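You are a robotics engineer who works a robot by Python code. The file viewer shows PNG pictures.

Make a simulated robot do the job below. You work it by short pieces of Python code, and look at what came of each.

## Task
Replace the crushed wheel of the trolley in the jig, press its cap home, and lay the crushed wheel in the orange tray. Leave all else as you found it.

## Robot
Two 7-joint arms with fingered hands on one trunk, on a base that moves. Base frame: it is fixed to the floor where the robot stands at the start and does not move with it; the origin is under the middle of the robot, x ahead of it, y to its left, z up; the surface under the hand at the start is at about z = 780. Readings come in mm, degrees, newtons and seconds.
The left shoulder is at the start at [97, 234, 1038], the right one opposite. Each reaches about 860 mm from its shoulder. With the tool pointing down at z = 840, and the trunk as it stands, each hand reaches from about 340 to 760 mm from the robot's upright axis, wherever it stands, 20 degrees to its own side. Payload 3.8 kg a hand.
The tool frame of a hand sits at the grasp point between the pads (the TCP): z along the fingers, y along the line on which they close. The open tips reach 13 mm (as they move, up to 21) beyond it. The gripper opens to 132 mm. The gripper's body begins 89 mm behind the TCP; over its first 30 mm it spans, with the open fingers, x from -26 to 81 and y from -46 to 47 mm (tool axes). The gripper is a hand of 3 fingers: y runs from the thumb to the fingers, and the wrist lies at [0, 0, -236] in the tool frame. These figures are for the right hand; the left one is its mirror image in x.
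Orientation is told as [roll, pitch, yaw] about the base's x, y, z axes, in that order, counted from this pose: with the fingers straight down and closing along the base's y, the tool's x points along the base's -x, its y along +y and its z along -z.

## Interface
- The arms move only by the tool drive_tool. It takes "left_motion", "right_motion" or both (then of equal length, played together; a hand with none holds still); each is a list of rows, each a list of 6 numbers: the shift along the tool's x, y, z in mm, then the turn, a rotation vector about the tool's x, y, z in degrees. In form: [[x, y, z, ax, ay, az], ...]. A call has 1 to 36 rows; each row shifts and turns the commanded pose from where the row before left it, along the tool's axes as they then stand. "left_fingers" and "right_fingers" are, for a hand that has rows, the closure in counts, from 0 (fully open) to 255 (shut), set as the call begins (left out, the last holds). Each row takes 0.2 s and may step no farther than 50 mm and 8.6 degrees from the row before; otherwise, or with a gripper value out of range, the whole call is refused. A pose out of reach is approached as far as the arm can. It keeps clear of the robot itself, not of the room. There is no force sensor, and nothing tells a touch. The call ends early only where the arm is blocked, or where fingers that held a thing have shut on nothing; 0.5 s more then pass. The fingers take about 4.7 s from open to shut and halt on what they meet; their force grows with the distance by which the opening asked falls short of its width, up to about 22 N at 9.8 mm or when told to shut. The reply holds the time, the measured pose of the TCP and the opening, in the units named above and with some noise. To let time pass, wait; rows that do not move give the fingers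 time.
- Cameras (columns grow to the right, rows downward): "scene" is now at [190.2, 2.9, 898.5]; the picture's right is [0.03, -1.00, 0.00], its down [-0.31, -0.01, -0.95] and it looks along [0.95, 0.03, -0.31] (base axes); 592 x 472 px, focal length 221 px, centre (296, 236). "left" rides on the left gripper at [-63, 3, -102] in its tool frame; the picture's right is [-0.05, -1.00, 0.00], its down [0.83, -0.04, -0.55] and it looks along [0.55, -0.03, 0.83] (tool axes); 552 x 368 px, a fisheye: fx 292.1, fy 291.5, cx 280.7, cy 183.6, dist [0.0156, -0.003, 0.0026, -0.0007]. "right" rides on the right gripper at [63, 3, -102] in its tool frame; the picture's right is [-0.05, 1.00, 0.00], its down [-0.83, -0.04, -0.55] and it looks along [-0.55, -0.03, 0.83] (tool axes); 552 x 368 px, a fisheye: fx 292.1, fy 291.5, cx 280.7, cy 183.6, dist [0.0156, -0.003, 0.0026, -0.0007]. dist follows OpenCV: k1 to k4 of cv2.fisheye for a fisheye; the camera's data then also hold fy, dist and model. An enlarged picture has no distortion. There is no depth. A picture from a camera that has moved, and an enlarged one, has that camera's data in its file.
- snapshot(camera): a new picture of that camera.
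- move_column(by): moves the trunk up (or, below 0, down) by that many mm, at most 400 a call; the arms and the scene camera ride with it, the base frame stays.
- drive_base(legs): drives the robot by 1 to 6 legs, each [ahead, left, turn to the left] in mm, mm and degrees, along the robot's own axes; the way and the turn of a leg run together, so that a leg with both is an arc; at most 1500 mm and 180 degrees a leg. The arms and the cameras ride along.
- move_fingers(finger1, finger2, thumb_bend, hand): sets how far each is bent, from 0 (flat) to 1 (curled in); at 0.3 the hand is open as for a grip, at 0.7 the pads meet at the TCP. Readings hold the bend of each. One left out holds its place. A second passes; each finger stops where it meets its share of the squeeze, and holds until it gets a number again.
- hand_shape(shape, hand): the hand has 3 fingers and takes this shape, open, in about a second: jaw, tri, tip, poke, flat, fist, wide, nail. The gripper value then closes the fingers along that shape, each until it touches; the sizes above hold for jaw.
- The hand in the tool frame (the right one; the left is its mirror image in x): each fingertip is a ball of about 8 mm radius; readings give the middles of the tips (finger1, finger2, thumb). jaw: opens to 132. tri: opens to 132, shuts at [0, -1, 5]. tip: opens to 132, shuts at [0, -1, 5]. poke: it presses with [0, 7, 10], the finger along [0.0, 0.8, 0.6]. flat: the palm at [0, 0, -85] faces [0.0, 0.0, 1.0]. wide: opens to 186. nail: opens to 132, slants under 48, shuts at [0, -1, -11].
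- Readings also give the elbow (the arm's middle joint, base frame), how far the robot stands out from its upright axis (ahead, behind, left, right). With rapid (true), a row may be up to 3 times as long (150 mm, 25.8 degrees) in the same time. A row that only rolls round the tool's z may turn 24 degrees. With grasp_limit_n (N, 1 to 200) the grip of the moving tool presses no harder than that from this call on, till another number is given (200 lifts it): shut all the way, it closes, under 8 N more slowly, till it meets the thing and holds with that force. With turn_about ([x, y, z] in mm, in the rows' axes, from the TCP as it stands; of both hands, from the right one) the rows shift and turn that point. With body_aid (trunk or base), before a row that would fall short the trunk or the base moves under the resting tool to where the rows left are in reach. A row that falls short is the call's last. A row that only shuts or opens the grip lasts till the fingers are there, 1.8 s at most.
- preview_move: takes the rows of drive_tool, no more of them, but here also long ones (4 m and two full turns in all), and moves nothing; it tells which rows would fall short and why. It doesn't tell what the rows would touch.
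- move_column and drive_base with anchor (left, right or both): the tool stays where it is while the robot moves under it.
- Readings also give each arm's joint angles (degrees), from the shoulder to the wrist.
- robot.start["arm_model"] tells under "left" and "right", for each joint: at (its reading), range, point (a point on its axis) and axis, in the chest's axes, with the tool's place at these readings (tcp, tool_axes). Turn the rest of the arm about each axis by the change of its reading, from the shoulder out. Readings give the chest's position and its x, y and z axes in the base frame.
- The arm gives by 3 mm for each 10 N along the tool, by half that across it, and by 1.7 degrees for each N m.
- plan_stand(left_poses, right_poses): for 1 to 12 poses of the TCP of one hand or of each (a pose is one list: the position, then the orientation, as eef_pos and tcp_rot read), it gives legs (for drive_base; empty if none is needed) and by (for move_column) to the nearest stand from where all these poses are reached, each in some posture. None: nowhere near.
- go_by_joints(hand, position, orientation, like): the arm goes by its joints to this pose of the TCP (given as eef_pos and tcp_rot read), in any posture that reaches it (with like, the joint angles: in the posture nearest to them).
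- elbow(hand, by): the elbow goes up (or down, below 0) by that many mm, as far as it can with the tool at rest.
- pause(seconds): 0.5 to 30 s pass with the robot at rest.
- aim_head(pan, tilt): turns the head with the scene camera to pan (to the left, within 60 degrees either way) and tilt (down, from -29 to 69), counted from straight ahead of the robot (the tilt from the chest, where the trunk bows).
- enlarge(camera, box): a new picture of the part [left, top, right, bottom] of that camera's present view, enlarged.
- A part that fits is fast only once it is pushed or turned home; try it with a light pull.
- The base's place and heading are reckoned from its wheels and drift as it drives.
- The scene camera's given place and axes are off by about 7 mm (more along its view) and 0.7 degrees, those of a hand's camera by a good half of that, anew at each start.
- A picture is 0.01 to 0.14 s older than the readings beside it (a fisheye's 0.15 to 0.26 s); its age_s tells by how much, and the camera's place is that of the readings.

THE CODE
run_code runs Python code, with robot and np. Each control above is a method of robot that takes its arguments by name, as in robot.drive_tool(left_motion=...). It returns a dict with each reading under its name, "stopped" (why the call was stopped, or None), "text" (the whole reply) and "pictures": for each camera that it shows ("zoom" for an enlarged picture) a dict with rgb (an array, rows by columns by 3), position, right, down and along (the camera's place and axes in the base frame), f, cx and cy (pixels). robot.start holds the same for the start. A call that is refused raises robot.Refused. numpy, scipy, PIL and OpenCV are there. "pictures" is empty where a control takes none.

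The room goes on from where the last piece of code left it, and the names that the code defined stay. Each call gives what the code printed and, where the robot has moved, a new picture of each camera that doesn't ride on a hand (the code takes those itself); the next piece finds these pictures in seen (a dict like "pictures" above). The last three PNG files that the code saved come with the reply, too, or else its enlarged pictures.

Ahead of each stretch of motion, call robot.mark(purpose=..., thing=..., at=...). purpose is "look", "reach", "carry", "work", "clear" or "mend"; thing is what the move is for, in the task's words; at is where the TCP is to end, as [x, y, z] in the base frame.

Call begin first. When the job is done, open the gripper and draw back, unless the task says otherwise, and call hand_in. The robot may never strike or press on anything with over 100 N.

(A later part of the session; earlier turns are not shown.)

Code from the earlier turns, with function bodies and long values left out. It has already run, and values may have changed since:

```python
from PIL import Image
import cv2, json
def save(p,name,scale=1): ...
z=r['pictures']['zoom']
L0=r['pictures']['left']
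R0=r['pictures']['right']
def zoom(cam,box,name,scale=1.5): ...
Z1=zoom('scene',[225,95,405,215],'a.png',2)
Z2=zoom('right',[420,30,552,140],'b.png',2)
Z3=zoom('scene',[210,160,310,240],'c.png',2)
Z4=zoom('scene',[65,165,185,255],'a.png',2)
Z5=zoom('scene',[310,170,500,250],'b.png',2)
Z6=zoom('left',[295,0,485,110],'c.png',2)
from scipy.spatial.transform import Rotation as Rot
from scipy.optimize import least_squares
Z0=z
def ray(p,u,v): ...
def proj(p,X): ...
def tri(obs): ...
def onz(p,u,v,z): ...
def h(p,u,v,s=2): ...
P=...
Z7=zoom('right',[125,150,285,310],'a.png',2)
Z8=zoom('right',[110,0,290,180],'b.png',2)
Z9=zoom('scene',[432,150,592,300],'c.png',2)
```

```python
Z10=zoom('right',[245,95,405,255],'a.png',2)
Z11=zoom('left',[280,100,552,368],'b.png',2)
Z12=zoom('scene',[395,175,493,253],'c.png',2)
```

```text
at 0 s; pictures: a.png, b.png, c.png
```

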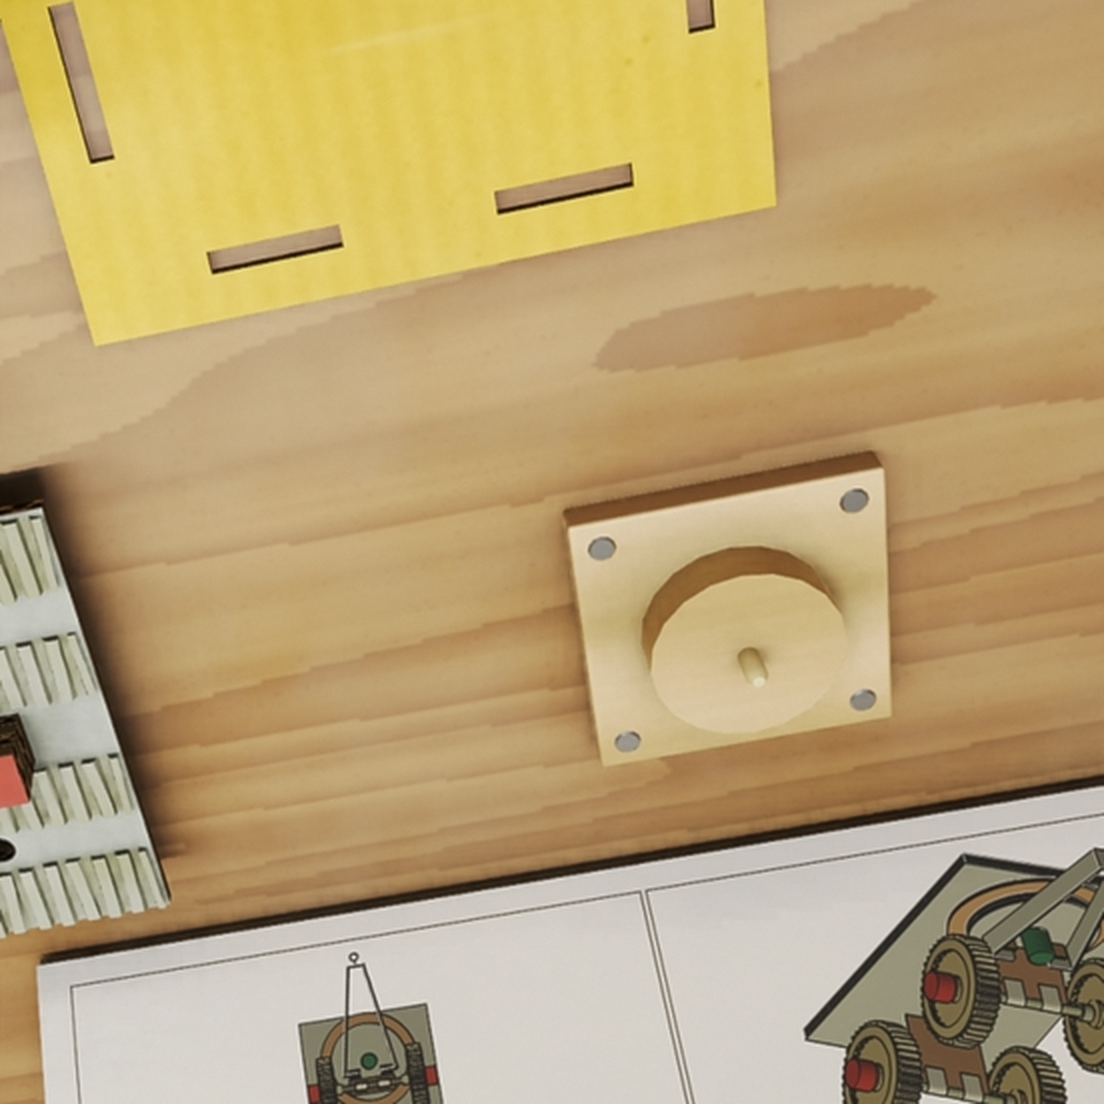

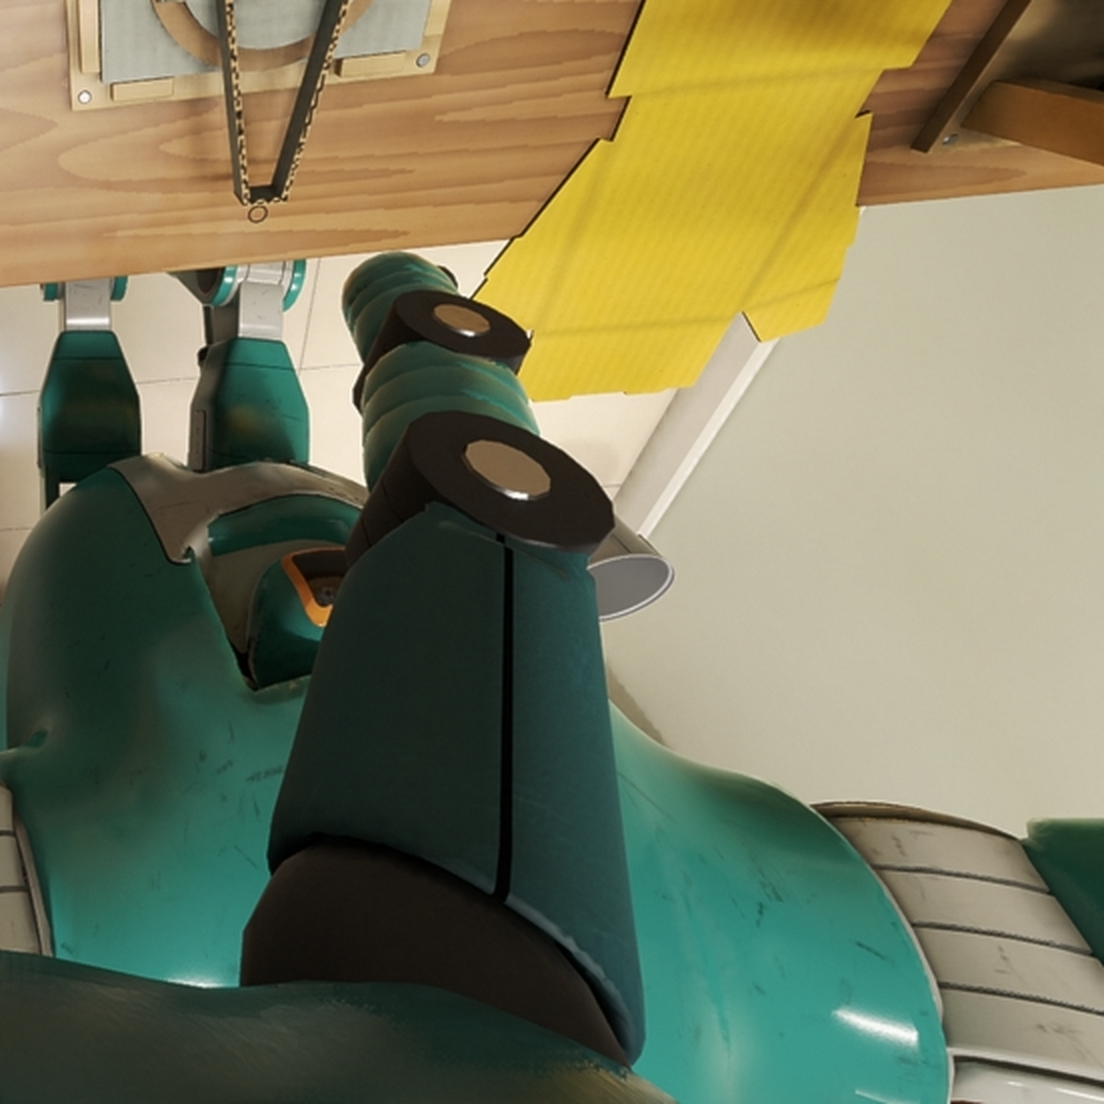

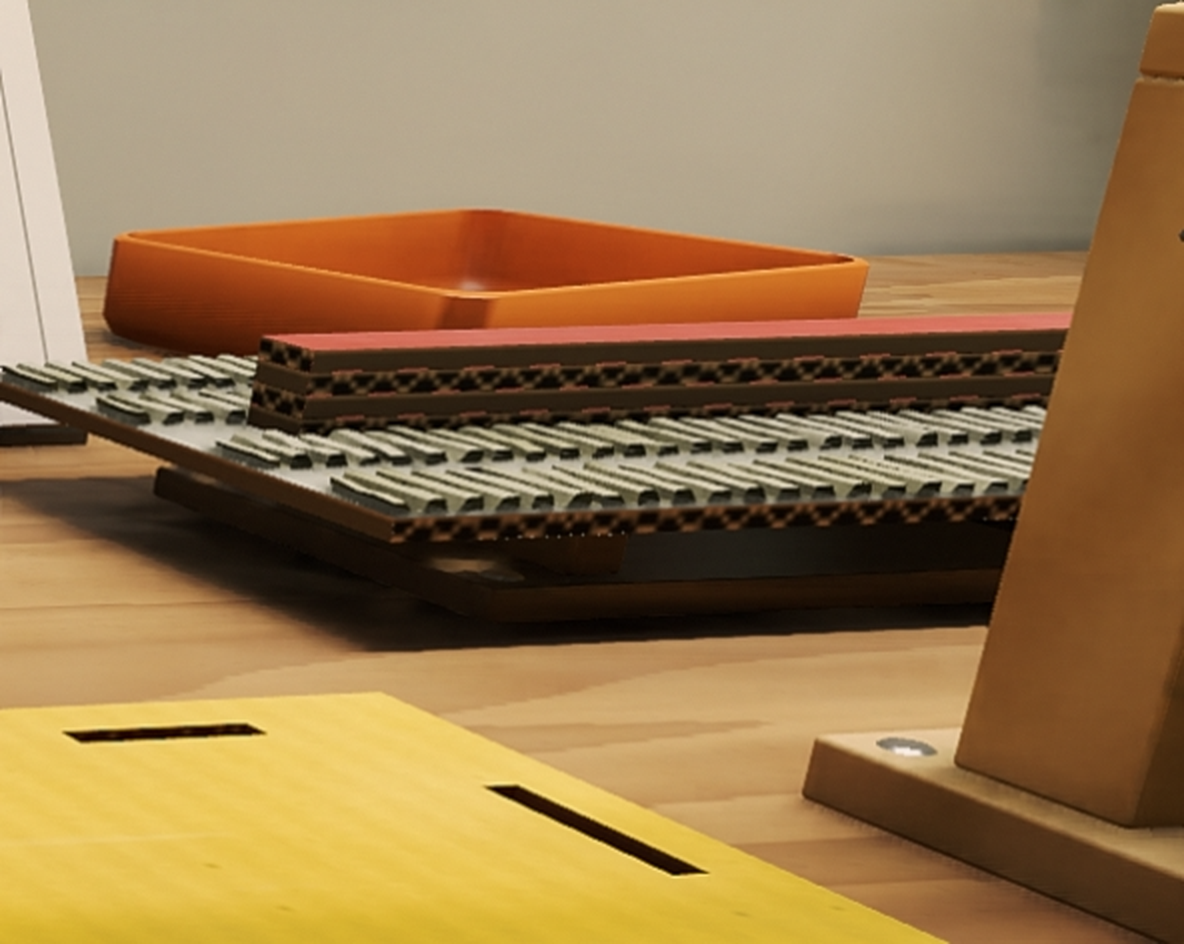

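```python
for Z,c in [(Z0,'scene'),(Z1,'scene'),(Z2,'right'),(Z3,'scene'),(Z4,'scene'),(Z5,'scene'),(Z6,'left'),(Z7,'right'),(Z8,'right'),(Z9,'scene'),(Z10,'right'),(Z11,'left'),(Z12,'scene'),(L0,'left'),(R0,'right')]: Z['cam']=c
def zoom(cam,box,name=None,scale=2):
    r=robot.enlarge(camera=cam,box=[int(round(b)) for b in box]); z=r['pictures']['zoom']; z['cam']=cam
    if name: save(z,name,scale)
    return z
def snap(cam,name=None,scale=2):
    r=robot.snapshot(camera=cam); z=r['pictures'][cam]; z['cam']=cam
    if name: save(z,name,scale)
    return z
CORR={c:np.zeros(6) for c in ('scene','left','right')}
def cor(p,C=None):
    c=(C or CORR)[p['cam']]
    M=np.stack([p['right'],p['down'],p['along']],1)
    M2=M@Rot.from_rotvec(np.radians(c[3:])).as_matrix()
    q=dict(p); q['position']=p['position']+M@c[:3]; q['right'],q['down'],q['along']=M2.T
    return q
def T(obs): return tri([(cor(p),u,v) for p,u,v in obs])
P={'screwNL':[h(Z0,57,397,1),h(Z2,796,190),h(Z6,85,842)],
'screwNR':[h(Z0,506,366,1),h(Z2,103,363),h(Z6,675,777)],
'green':[h(Z3,180,758),h(Z2,492,563),h(Z6,457,573)],
'chNL':[h(Z0,91,362,1),h(Z2,780,236),h(Z6,117,819)],
'chNR':[h(Z0,483,338,1),h(Z2,148,391),h(Z6,671,756)],
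'spare':[h(Z4,626,408),h(Z2,1020,987)],
'peg':[h(Z5,181,457),h(Z10,759,682)],
'pegNL':[h(Z5,120,545),h(Z10,854,500)],
'pegNR':[h(Z5,291,539),h(Z10,601,548)],
'pegFL':[h(Z5,78,506),h(Z10,862,699)],
'yellowFL':[h(Z5,232,634),h(Z10,776,205),h(L0,1008,3)],
'yellowFR':[h(Z12,383,692),h(Z10,95,346)],
'yellowMR':[h(Z9,747,786),h(Z8,772,326)],
'ring2':[h(Z9,592,279),h(Z8,854,524)],
'st2screwF':[h(Z12,907,747),h(Z8,766,803)],
'st2screwN':[h(Z11,950,140),h(Z8,541,162)],
'deckFL':[h(Z9,581,141),h(Z8,649,938)],
'roofNL':[h(Z12,392,517),h(Z7,896,124)],
'ridgeNL':[h(Z12,313,350),h(Z7,869,352)],
'ridgeFL':[h(Z12,262,337),h(Z7,882,396)],
'trayN':[h(Z12,468,297),h(Z7,583,704)],
}
def bundle(P,verbose=True):
    keys=list(P); X0=np.array([T(P[k])[0] for k in keys]); cams=['scene','left','right']
    sig={'scene':[5,5,8,.5,.5,.5],'left':[3,3,4,.3,.3,.3],'right':[3,3,4,.3,.3,.3]}
    def f(x):
        C={c:x[6*i:6*i+6] for i,c in enumerate(cams)}; X=x[18:].reshape(-1,3); r=[]; cache={}
        for k,Xk in zip(keys,X):
            for p,u,v in P[k]:
                if id(p) not in cache: cache[id(p)]=cor(p,C)
                q=cache[id(p)]; d=np.linalg.norm(Xk-q['position'])
                r+=list((proj(q,Xk)[0]-[u,v])/np.hypot(0.7,0.25*q['f']/d))
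        for c in cams: r+=list(C[c]/sig[c])
        return np.array(r)
    s=least_squares(f,np.r_[np.concatenate([CORR[c] for c in cams]),X0.ravel()],loss='soft_l1')
    for i,c in enumerate(cams): CORR[c]=s.x[6*i:6*i+6]
    print(CORR)
    if verbose:
        for k in keys: print(k,*T(P[k]))
bundle(P)
def Zp(p,u,v,z,s=2): return onz(cor(p),u/s,v/s,z)
zt=T(P['trayN'])[0][2]
print('tray',[Zp(Z7,*uv,zt) for uv in [(588,698),(768,895),(445,1000),(232,832)]])
print('edge',Zp(Z11,0,286,776),Zp(Z11,505,240,776),Zp(Z11,1100,186,776))
print('board',Zp(Z10,42,962,776),Zp(Z10,1100,782,776))
print('wall',Zp(Z11,740,318,0),Zp(Z11,612,495,0))
```

```text
{'scene': array([-4.08, -2.91, 11.5 , -0.24, -0.3 , -0.25]), 'left': array([-0.57,  0.11,  4.02,  0.13,  0.04, -0.08]), 'right': array([-2.02,  0.36, -1.09,  0.06, -0.07,  0.25])}
screwNL [391.05 178.05 781.84] [0.29 0.29 0.25]
screwNR [418.58  12.43 783.33] [0.15 0.11 0.13]
green [467.47 105.56 824.28] [0.16 0.26 0.22]
chNL [400.72 170.61 791.24] [0.34 0.18 0.39]
chNR [425.49  21.71 792.45] [0.29 0.26 0.35]
spare [603.11 334.49 824.95] [0.02 0.02]
peg [659.8  -66.63 809.87] [0.17 0.17]
pegNL [626.77 -43.86 787.98] [0.11 0.11]
pegNR [636.16 -99.54 788.17] [0.11 0.11]
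pegFL [682.44 -34.87 787.78] [0.08 0.08]
yellowFL [558.77 -66.81 781.13] [0.12 0.35 0.37]
yellowFR [ 582.37 -210.02  782.47] [0.23 0.23]
yellowMR [ 428.6  -234.81  781.26] [0.01 0.01]
ring2 [ 458.52 -209.45  865.04] [0.25 0.25]
st2screwF [ 540.29 -254.15  788.58] [0. 0.]
st2screwN [ 394.82 -279.14  784.94] [0.34 0.34]
deckFL [ 533.29 -261.1   885.88] [0.17 0.17]
roofNL [ 610.83 -222.72  801.87] [0.03 0.03]
ridgeNL [ 664.2  -234.01  818.37] [0.16 0.16]
ridgeFL [ 678.32 -232.4   818.1 ] [0.01 0.01]
trayN [ 797.68 -335.12  807.24] [0.09 0.09]
tray [array([ 795.14, -333.18,  807.24]), array([ 890.83, -295.39,  807.24]), array([ 942.47, -414.01,  807.24]), array([ 849.81, -456.66,  807.24])]
edge [272.64 214.62 776.  ] [320.36 -80.65 776.  ] [ 371.54 -398.15  776.  ]
board [ 769.23 -243.12  776.  ] [721.31  33.93 776.  ]
wall [ -185.06 -1306.71     0.  ] [ -705.25 -1338.51     0.  ]
at 0 s; pictures: none, as the robot has not moved
```

```python
Z13=zoom('right',[440,62,512,134],'a.png',2)
Z14=zoom('left',[412,0,480,68],'b.png',2)
Z15=zoom('scene',[150,165,249,244],'c.png',2)
yaw=np.radians(9.4); U=np.array([np.cos(yaw),np.sin(yaw),0]); V=np.array([-np.sin(yaw),np.cos(yaw),0]); W=np.array([0,0,1.])
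MT=np.stack([U,V,W],1)
def tt(X): return np.asarray(X)@MT
def bb(u,v=None,z=None): return MT@np.array(u if v is None else [u,v,z],float)
for k in P: print(k,tt(T(P[k])[0]))
```

```text
screwNL [414.88 111.79 781.84]
screwNR [414.99 -56.1  783.33]
green [478.44  27.8  824.28]
chNL [423.2  102.87 791.24]
chNR [423.32 -48.07 792.45]
spare [649.64 231.5  824.95]
peg [ 640.06 -173.49  809.87]
pegNL [ 611.19 -145.64  787.98]
pegNR [ 611.36 -202.11  788.17]
pegFL [ 667.58 -145.86  787.78]
yellowFL [ 540.36 -157.18  781.13]
yellowFR [ 540.25 -302.32  782.47]
yellowMR [ 384.5  -301.66  781.26]
ring2 [ 418.15 -281.53  865.04]
st2screwF [ 491.53 -338.98  788.58]
st2screwN [ 343.92 -339.87  784.94]
deckFL [ 483.48 -344.69  885.88]
roofNL [ 566.25 -319.49  801.87]
ridgeNL [ 617.06 -339.35  818.37]
ridgeFL [ 631.25 -340.07  818.1 ]
trayN [ 732.23 -460.9   807.24]
at 0 s; pictures: a.png, b.png, c.png
```

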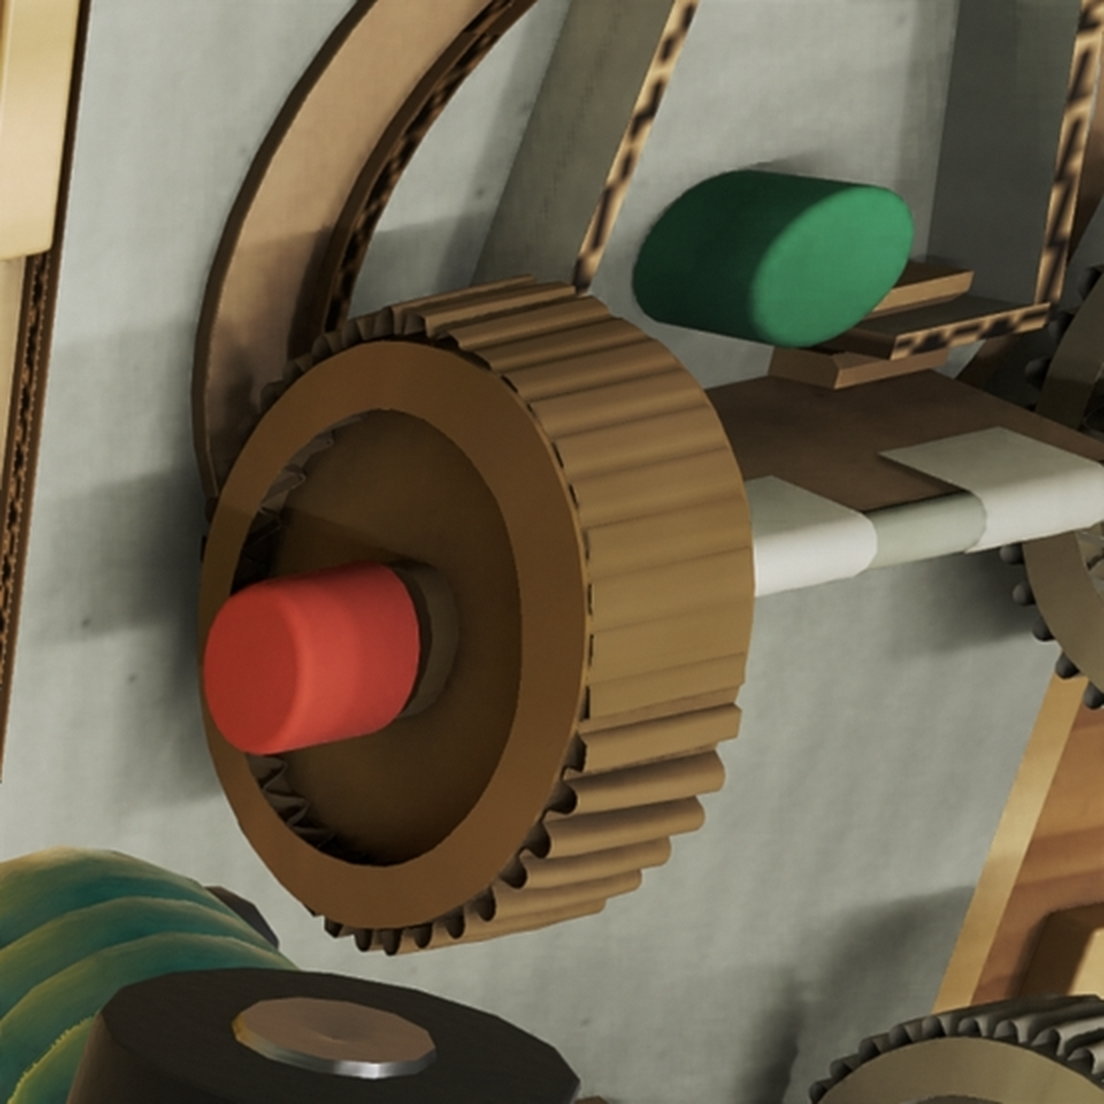

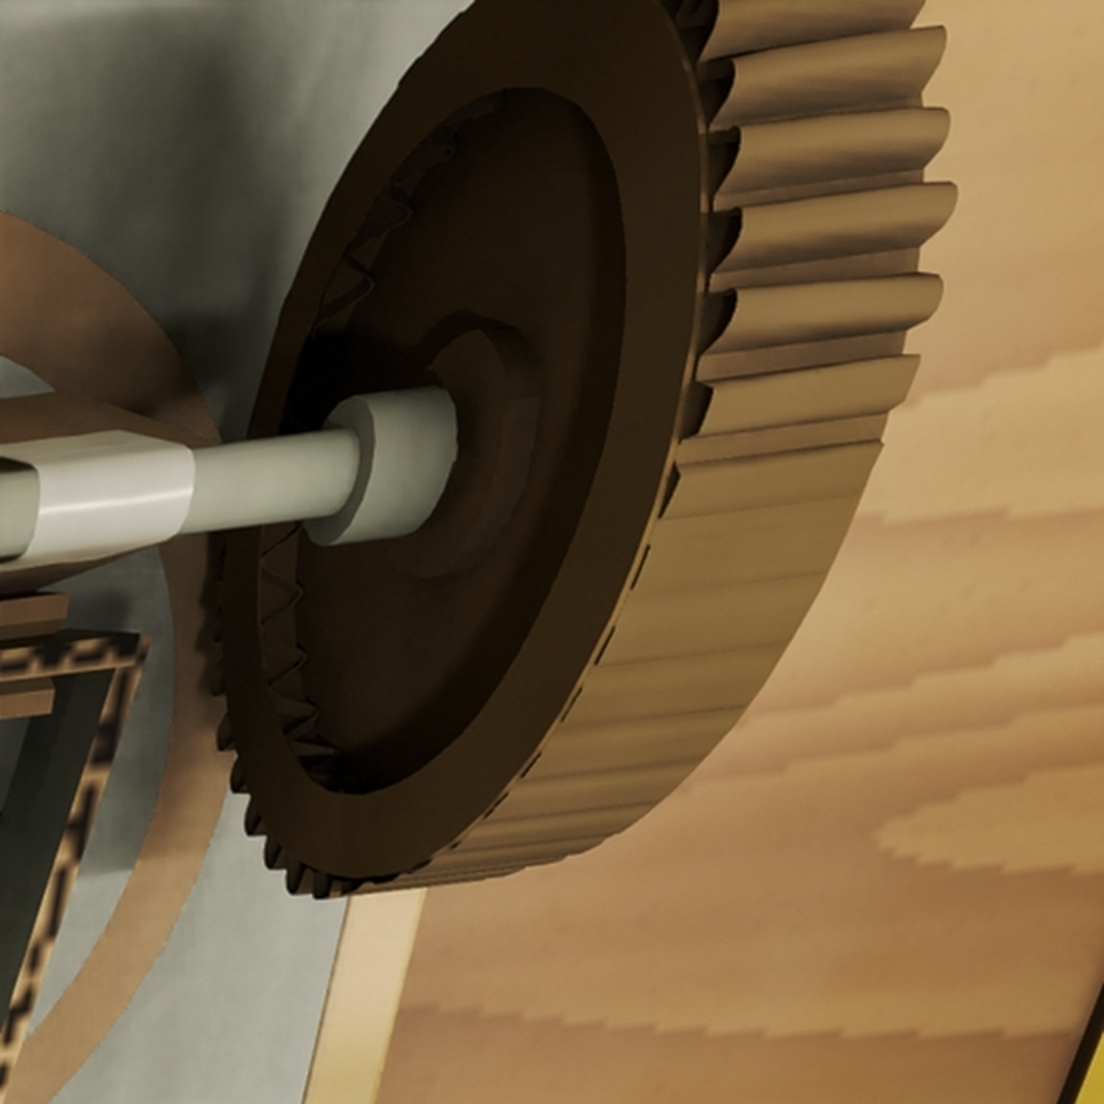

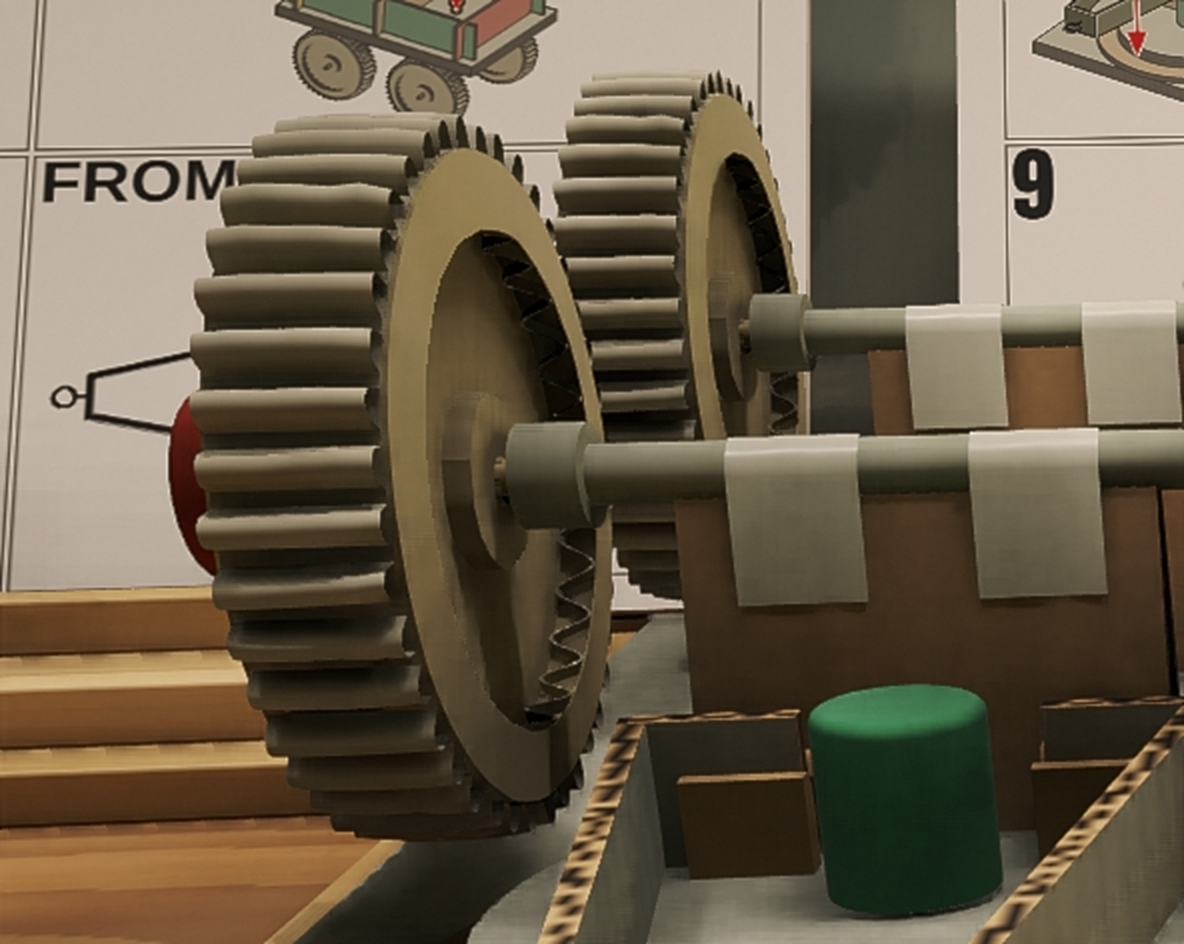

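```python
def planehit(p,u,v,c,n):
    o,d=ray(p,u,v); return o+d*((c-o)@n)/(d@n)
def circ(c,n,r,N=180):
    n=n/np.linalg.norm(n); a=np.cross(n,[0,0,1.]); 
    if np.linalg.norm(a)<1e-3: a=np.array([1.,0,0])
    a/=np.linalg.norm(a); b=np.cross(n,a); t=np.linspace(0,2*np.pi,N+1)
    return c+r*(np.outer(np.cos(t),a)+np.outer(np.sin(t),b))
def cdist(q,c,n,r,pts,s=2):
    uv=proj(q,circ(c,n,r))*s; A=uv[:-1];B=uv[1:];D=B-A; out=[]
    for pt in np.array(pts,float):
        t=np.clip(((pt-A)*D).sum(1)/(D*D).sum(1),0,1); E=pt-(A+t[:,None]*D); dd=np.hypot(*E.T); i=dd.argmin()
        out.append(dd[i]*np.sign(D[i,0]*E[i,1]-D[i,1]*E[i,0]))
    return out
def overlay(p,curves,name,s=2):
    im=cv2.resize(p['rgb'],None,fx=s,fy=s,interpolation=cv2.INTER_CUBIC).copy(); q=cor(p)
    for cu in curves:
        uv=proj(q,cu)*s; cv2.polylines(im,[np.round((uv-.5)*16).astype(np.int32)],False,(0,255,255),1,cv2.LINE_AA,4)
    Image.fromarray(im).save(name)
print('cap',tt(T([h(Z13,251,668),h(Z3,866,502)])[0]))
oi=[(385,409),(521,650),(365,864),(232,600),(470,470),(480,795),(300,445),(290,820)]
oo=[(385,340),(582,620),(375,928),(200,640),(520,410),(520,830)]
ii=[(520,88),(625,280),(570,550),(470,720),(355,795),(260,620),(300,370),(420,155)]
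q13,q14,q3,q15=cor(Z13),cor(Z14),cor(Z3),cor(Z15)
def f(x):
    c=bb(x[:3]); n=bb(x[3],1,x[4]); n/=np.linalg.norm(n); w,ri,ro,L=x[5:9]
    return np.r_[cdist(q13,c-n*w/2,n,ri,oi),cdist(q13,c-n*w/2,n,ro,oo),cdist(q14,c+n*w/2,n,ri,ii),cdist(q14,c+n*w/2,n,ro,[(700,200),(660,500),(350,878),(225,600),(520,770)]),
      cdist(q15,c+n*L,n,ri,[(490,230),(427,400),(545,730),(460,610),(585,420)]),cdist(q15,c+n*L,n,ro,[(467,149),(388,400),(530,801),(430,670)]),
      cdist(cor(Z2),c+n*L,n,ri,[(750,532),(836,625),(690,760),(790,715),(610,680)])]
s=least_squares(f,[503,-28,848,0,0,22,30,39,100]); print(s.x,np.degrees(s.x[3:5]),np.abs(s.fun).max())
c=bb(s.x[:3]); n=bb(s.x[3],1,s.x[4]); w=s.x[5]
cs=[circ(c-n*w/2,n,s.x[7]),circ(c+n*w/2,n,s.x[7]),circ(c-n*w/2,n,43),circ(c+n*w/2,n,43),circ(c-n*26,n,11),circ(c-n*9,n,11),circ(c+n*9,n,6),circ(c+n*18,n,6)]
overlay(Z13,cs,'a.png');overlay(Z14,cs,'b.png');overlay(Z3,cs,'c.png')
```

```text
cap [505.22 -47.55 845.91]
[505.43 -24.87 844.63  -0.    -0.    16.72  27.27  35.61  95.8 ] [-0.2  -0.06] 8.121871554201014
at 0 s; pictures: a.png, b.png, c.png
```

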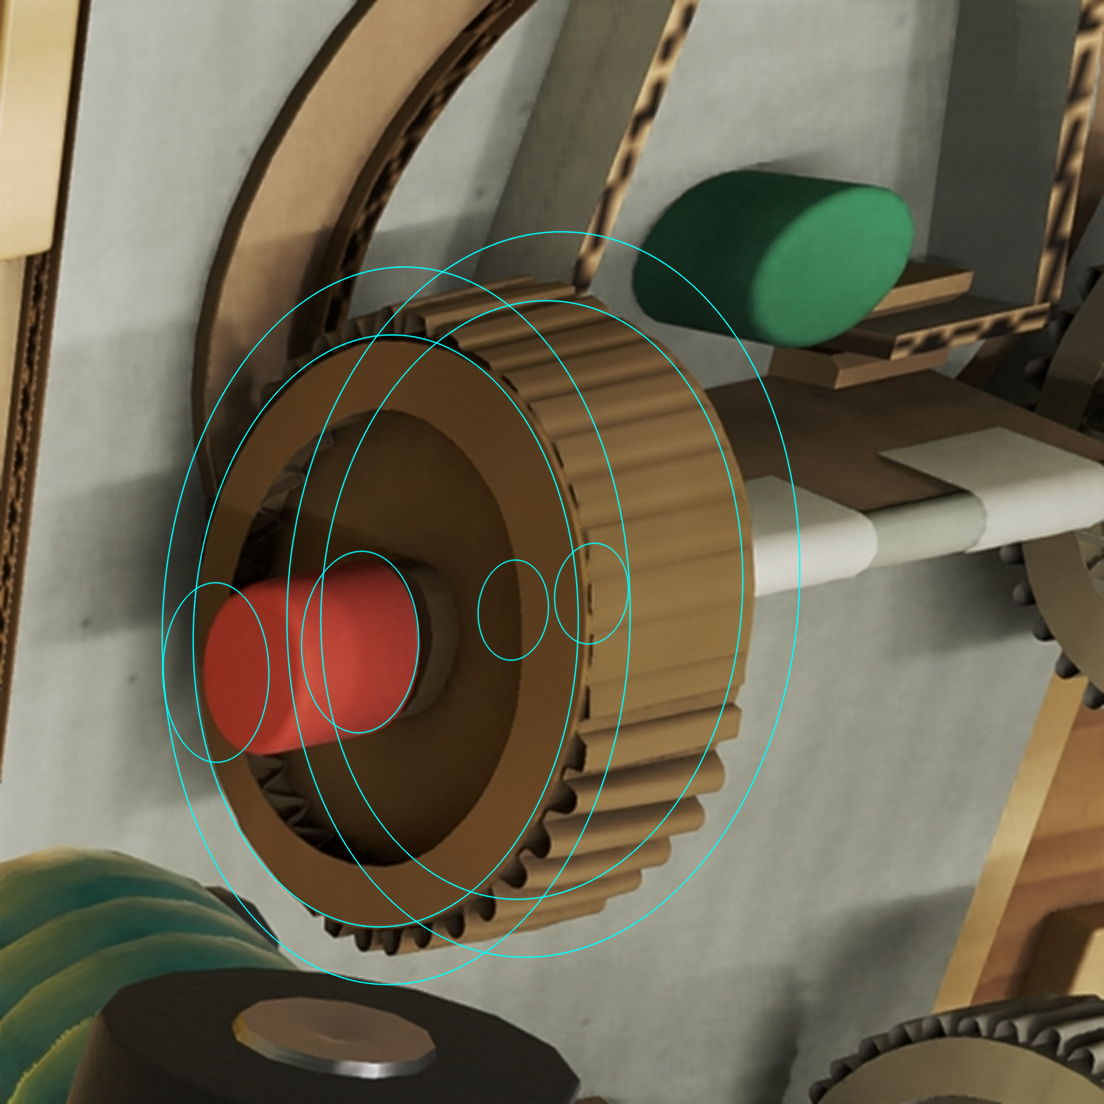

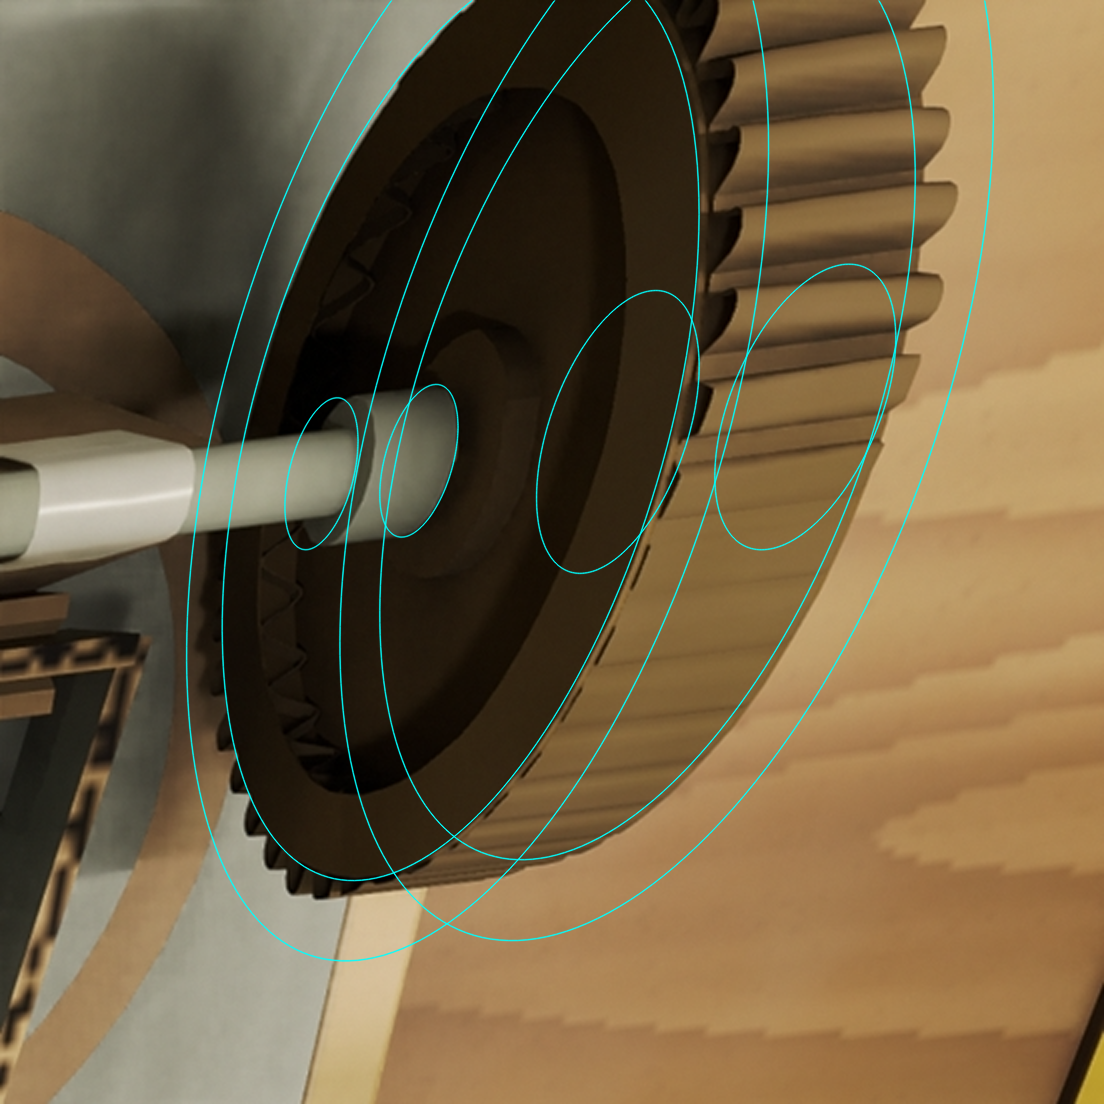

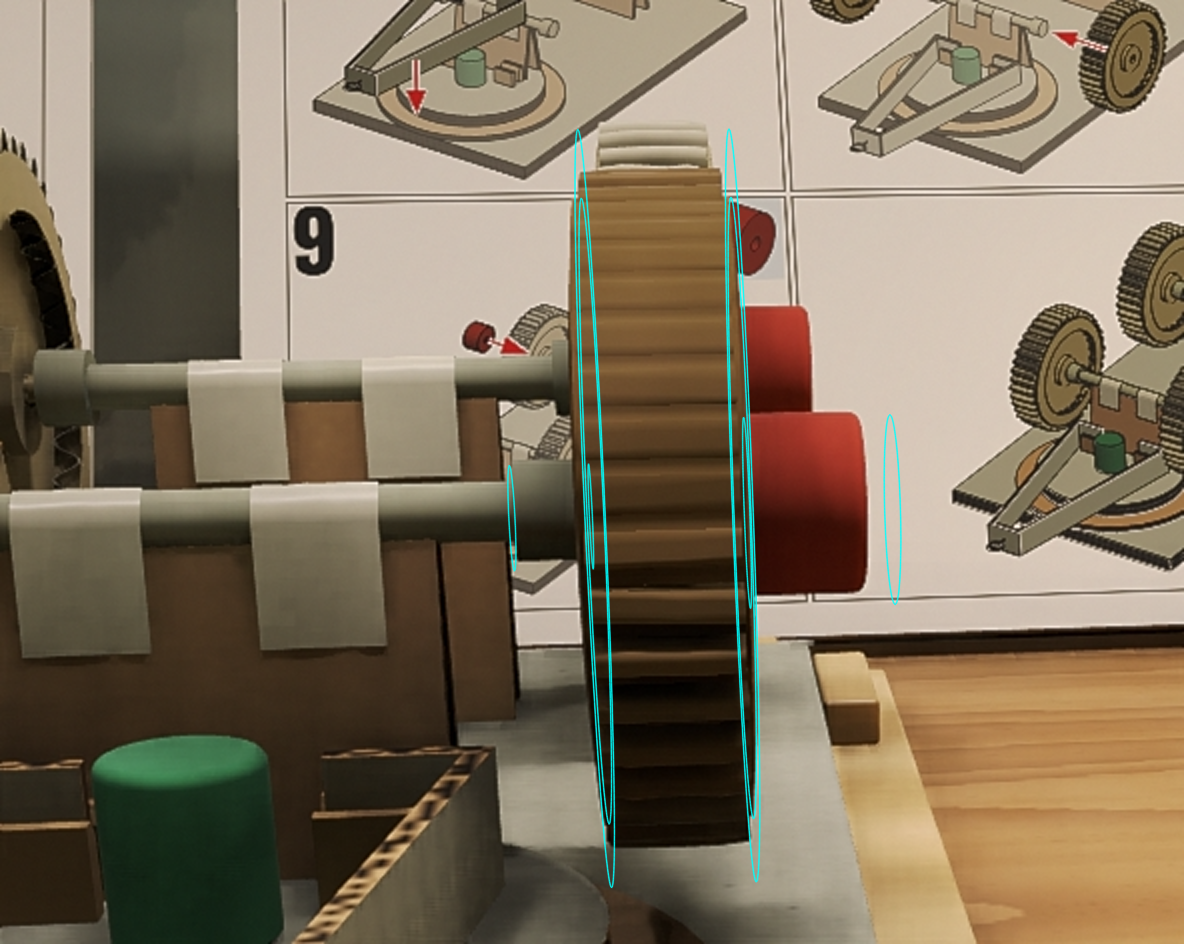

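```python
from scipy.spatial.transform import Slerp, RotationSpline
from scipy.interpolate import CubicSpline, PchipInterpolator
RD=np.diag([-1.,1,-1])
def R_of(rpy): return Rot.from_euler('xyz',rpy,degrees=True).as_matrix()@RD
def rpy_of(R): return Rot.from_matrix(R@RD).as_euler('xyz',degrees=True)
def rot(ax,deg): return Rot.from_rotvec(np.radians(deg)*np.asarray(ax,float)/np.linalg.norm(ax)).as_matrix()
ST=dict(robot.start)
def pose(hd,S=None):
    S=S or ST; return np.array(S[hd+'_eef_pos'],float),R_of(S[hd+'_tcp_rot'])
def frame(z,x):
    z=np.array(z,float);z/=np.linalg.norm(z);x=np.array(x,float);x=x-z*(x@z);x/=np.linalg.norm(x);return np.stack([x,np.cross(z,x),z],1)
AM=robot.start['arm_model']
def fk(hd,q,S=None):
    S=S or ST; m=AM[hd]; R=np.eye(3); t=np.zeros(3); pts=[]
    for i in range(7):
        p=np.array(m['point'][i]); pts.append(R@p+t); Ri=rot(m['axis'][i],q[i]-m['at'][i]); t=t+R@(p-Ri@p); R=R@Ri
    C=np.array(S['chest axes']).T; c=np.array(S['chest position'])
    return c+C@(R@np.array(m['tcp'])+t),C@R@np.array(m['tool_axes']).T,[c+C@p for p in pts]
def ik(hd,p,R,q0,S=None,lim=True):
    rg=np.array(AM[hd]['range'],float)
    if not lim: rg[6]=[-400,400]
    q0=np.clip(q0,rg[:,0]+.1,rg[:,1]-.1)
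    def f(q):
        a,b,_=fk(hd,q,S); return np.r_[a-p,300*Rot.from_matrix(b@R.T).as_rotvec(),0.02*(q-q0)*[1,1,1,.3,.3,.3,.1]]
    s=least_squares(f,q0,bounds=(rg[:,0],rg[:,1])); return s.x,np.linalg.norm(s.fun[:6]),fk(hd,s.x,S)[2]
for hd in('left','right'): a,b,_=fk(hd,ST[hd+'_joint angles']); print(a,rpy_of(b))
def Rcap(t,yw=0): return rot(W,yw)@frame(V*np.cos(np.radians(t))-W*np.sin(np.radians(t)),W)
RLw=frame(-W,-V)
print('RLw',rpy_of(RLw))
q=ST['left_joint angles']
for nm,p,R in [('hover',bb(505,-25,925),RLw),('wheel',bb(505,-25,849),RLw),('off',bb(505,-65,849),RLw),('stand',bb(610,-102,822),rot(W,-30)@RLw),('spare',bb(650,240,829),RLw)]:
    q,e,pts=ik('left',p,R,q); print(nm,q,round(e,1),'elbow',pts[3])
q=ST['right_joint angles']
d22=np.array([np.cos(np.radians(22)),np.sin(np.radians(22)),0])
def Rtray(t): return frame(d22*np.sin(np.radians(t))-W*np.cos(np.radians(t)),-d22)
for nm,p,R in [('pre',bb(505,-110,880),Rcap(30)),('cap',bb(505,-45,846),Rcap(15)),('stand',bb(610,-105,820),Rcap(30,-30)),('tray',np.array([870,-375,795.]),Rtray(35))]:
    q,e,pts=ik('right',p,R,q,lim=False); print(nm,q,round(e,1),'elbow',tt(pts[3]),'wrist',tt(pts[5]))
for t in (20,30,40,50):
    r=robot.plan_stand(right_poses=[[870,-375,795]+list(map(float,rpy_of(Rtray(t))))]); print(t,r['text'])
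```

```text
[ 424.71  224.17 1029.48] [ 0.05 -0.02  0.11]
[ 476.05 -172.48 1039.12] [-0.08 -0.04  0.01]
RLw [ 0.   0.  99.4]
hover [120.29  48.8  -60.95  95.94 -81.59 104.84  85.25] 0.0 elbow [ 403.88  328.44 1080.97]
wheel [113.67  48.8  -65.31  99.71 -87.54  97.69  85.79] 0.0 elbow [ 404.27  337.25 1044.28]
off [115.6   42.02 -66.07  93.56 -88.65  97.96  86.55] 0.0 elbow [ 414.5   298.93 1043.43]
stand [117.71  28.4  -68.03  57.28 -94.4   95.17  33.51] 0.0 elbow [ 420.74  221.95 1033.76]
spare [105.78  74.35 -67.9   78.53 -86.21  91.71  38.47] 0.0 elbow [ 327.83  461.58 1054.52]
pre [101.6   68.73 -70.45  97.28 -36.04  51.08 199.58] 0.0 elbow [ 266.9  -493.64 1025.01] wrist [ 505.01 -314.71  998.2 ]
cap [ 95.21  59.67 -73.98  94.17 -18.52  41.34 178.61] 0.0 elbow [ 287.69 -467.48  974.37] wrist [ 504.99 -273.33  907.18]
stand [ 98.93  62.39 -74.81  95.32 -64.77  22.96 234.16] 0.0 elbow [ 285.66 -473.92  996.68] wrist [ 507.67 -282.29  938.22]
tray [109.69  45.25 -85.45  10.91 -55.35  51.07  49.85] 44.8 elbow [ 348.71 -385.9  1006.96] wrist [ 617.69 -514.46  983.37]
20 legs: [[150.0, -150.0, 0.0], [0.0, 0.0, 30.0]]
by: 100.0
30 legs: [[75.0, -150.0, 0.0], [0.0, 0.0, 30.0]]
by: 0.0
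40 legs: [[75.0, -75.0, 0.0], [0.0, 0.0, 30.0]]
by: 0.0
50 legs: [[75.0, -150.0, 0.0], [0.0, 0.0, 15.0]]
by: 0.0
at 0 s; pictures: scene
```

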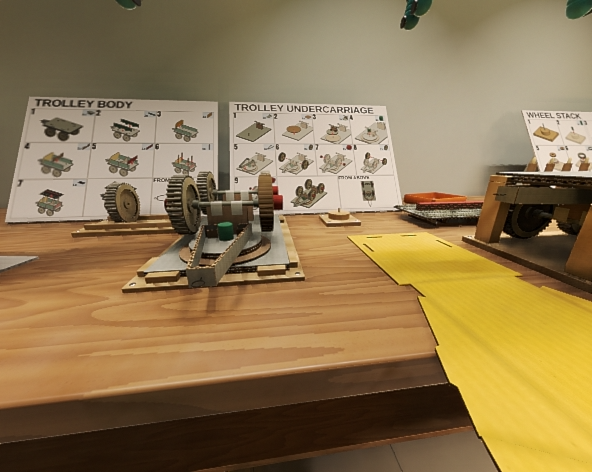

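```python
def path(start,wps,n=None,vmax=38,wmax=6.5,ease=True,nmin=1):
    ps=np.array([start[0]]+[w[0] for w in wps]); Rs=Rot.from_matrix([start[1]]+[w[1] for w in wps])
    seg=np.maximum(np.maximum(np.linalg.norm(np.diff(ps,axis=0),axis=1)/vmax,np.degrees((Rs[:-1].inv()*Rs[1:]).magnitude())/wmax),1e-3)
    t=np.r_[0,np.cumsum(seg)]
    if n is None: n=max(nmin,int(np.ceil(t[-1]*(1.3 if ease else 1))))
    if ease and n>3:
        k=(np.arange(n)+.5)/n; w=np.minimum(1,np.minimum(k,1-k)/0.22); s=np.cumsum(w)/w.sum()
    else: s=np.arange(1,n+1)/n
    s=np.minimum(s*t[-1],t[-1])
    return list(zip(PchipInterpolator(t,ps)(s),Slerp(t,Rs)(s).as_matrix()))
def rows(start,pl):
    p,R=start; out=[]
    for p2,R2 in pl:
        out.append([round(float(a),3) for a in np.r_[R.T@(p2-p),Rot.from_matrix(R.T@R2).as_rotvec(degrees=True)]]); p,R=p2,R2
    return out
def show(hs=('left','right')):
    print('t',ST.get('t'),'stopped',ST.get('stopped'),'chest',ST['chest position'],'base',ST['robot x, y, heading'])
    for hd in hs:
        p,R=pose(hd); print(hd,'T',tt(p),'rpy',ST[hd+'_tcp_rot'],'w',ST[hd+'_grip_width'],'bend',ST[hd+'_bend'],'\n  tips',ST[hd+'_fingertips'],'\n  tipsT',[tt(p+R@np.array(a)).round(1).tolist() for a in ST[hd+'_fingertips']],'\n  q',ST[hd+'_joint angles'],'elbowT',tt(ST[hd+'_elbow']))
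LOG=[]
def upd(r):
    ST.update({k:v for k,v in r.items() if k!='pictures'}); LOG.append(dict(ST))
    if r.get('stopped'): print('STOPPED',r['stopped'])
    return r
def Rside(t): return frame(V*np.cos(np.radians(t))-W*np.sin(np.radians(t)),-U)
sl,sr=pose('left'),pose('right')
pl=path(sl,[(bb(505.4,-24.6,935),RLw)],n=20); pr=path(sr,[(bb(505.3,-88,872),Rside(26))],n=20)
rl,rr=rows(sl,pl),rows(sr,pr)
print(np.abs(rl).max(0),np.abs(rr).max(0))
print(robot.preview_move(left_motion=rl,right_motion=rr)['text'])
print(ik('right',bb(505.3,-88,872),Rside(26),np.array(ST['right_joint angles']))[:2])
```

```text
[ 9.66 11.65  6.17  0.01  0.01  6.35] [ 3.91  9.26 14.98  4.08  0.34  0.53]
every row is in reach
left fingertips at the last pose, as now bent (base frame): [[428.0, 58.0, 929.0], [432.0, 34.0, 929.0], [577.0, 71.0, 931.0]]
right fingertips at the last pose, as now bent (base frame): [[495.0, 30.0, 936.0], [519.0, 34.0, 936.0], [517.0, -34.0, 802.0]]
(array([ 99.79,  66.16, -70.91,  97.1 , -32.94,  47.43, 105.95]), np.float64(0.00234233662236643))
at 0 s; pictures: scene
```

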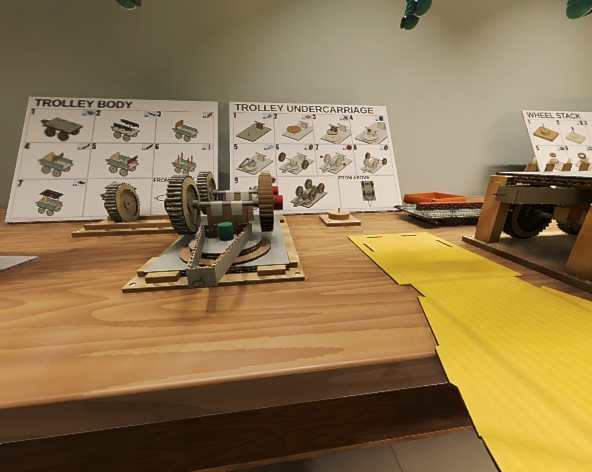

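```python
def mark(purpose,thing,at): robot.mark(purpose=purpose,thing=thing,at=[round(float(a),1) for a in at])
mark('reach','cap of the crushed wheel',bb(505.3,-47,846))
upd(robot.drive_tool(left_motion=rl,right_motion=rr,left_fingers=50,right_fingers=170)); show()
CMD={'left':pl[-1],'right':pr[-1]}
L1=snap('left','l.png'); R1=snap('right','r.png'); S1=zoom('scene',[230,20,592,310],'a.png')
```

```text
t 4.5 stopped None chest [49.9, 0.9, 1030.0] base [1.2, -2.0, 0.2]
left T [505.37 -24.57 932.4 ] rpy [0.0, 0.1, 99.4] w 104.8 bend [0.38, 0.38, 0.39] 
  tips [[-11.3, 60.8, 5.0], [12.2, 60.8, 5.7], [0.4, -61.8, 4.2]] 
  tipsT [[444.6, -13.3, 927.4], [444.6, -36.8, 926.7], [567.2, -25.0, 928.2]] 
  q [134.0, 53.4, -80.3, 95.9, -71.1, 92.3, 81.6] elbowT [ 434.74  268.2  1145.6 ]
right T [505.1  -88.08 872.4 ] rpy [63.9, 0.0, 9.1] w 44.1 bend [0.57, 0.57, 0.56] 
  tips [[12.4, 30.8, 4.9], [-11.6, 30.0, 5.3], [-0.4, -32.2, 3.5]] 
  tipsT [[492.8, -70.1, 897.9], [516.8, -70.2, 897.0], [505.4, -99.1, 841.9]] 
  q [86.1, 60.5, -50.0, 96.9, -50.2, 55.3, 117.8] elbowT [ 264.45 -483.08  953.6 ]
at 4 s; pictures: scene, l.png, r.png, a.png
```

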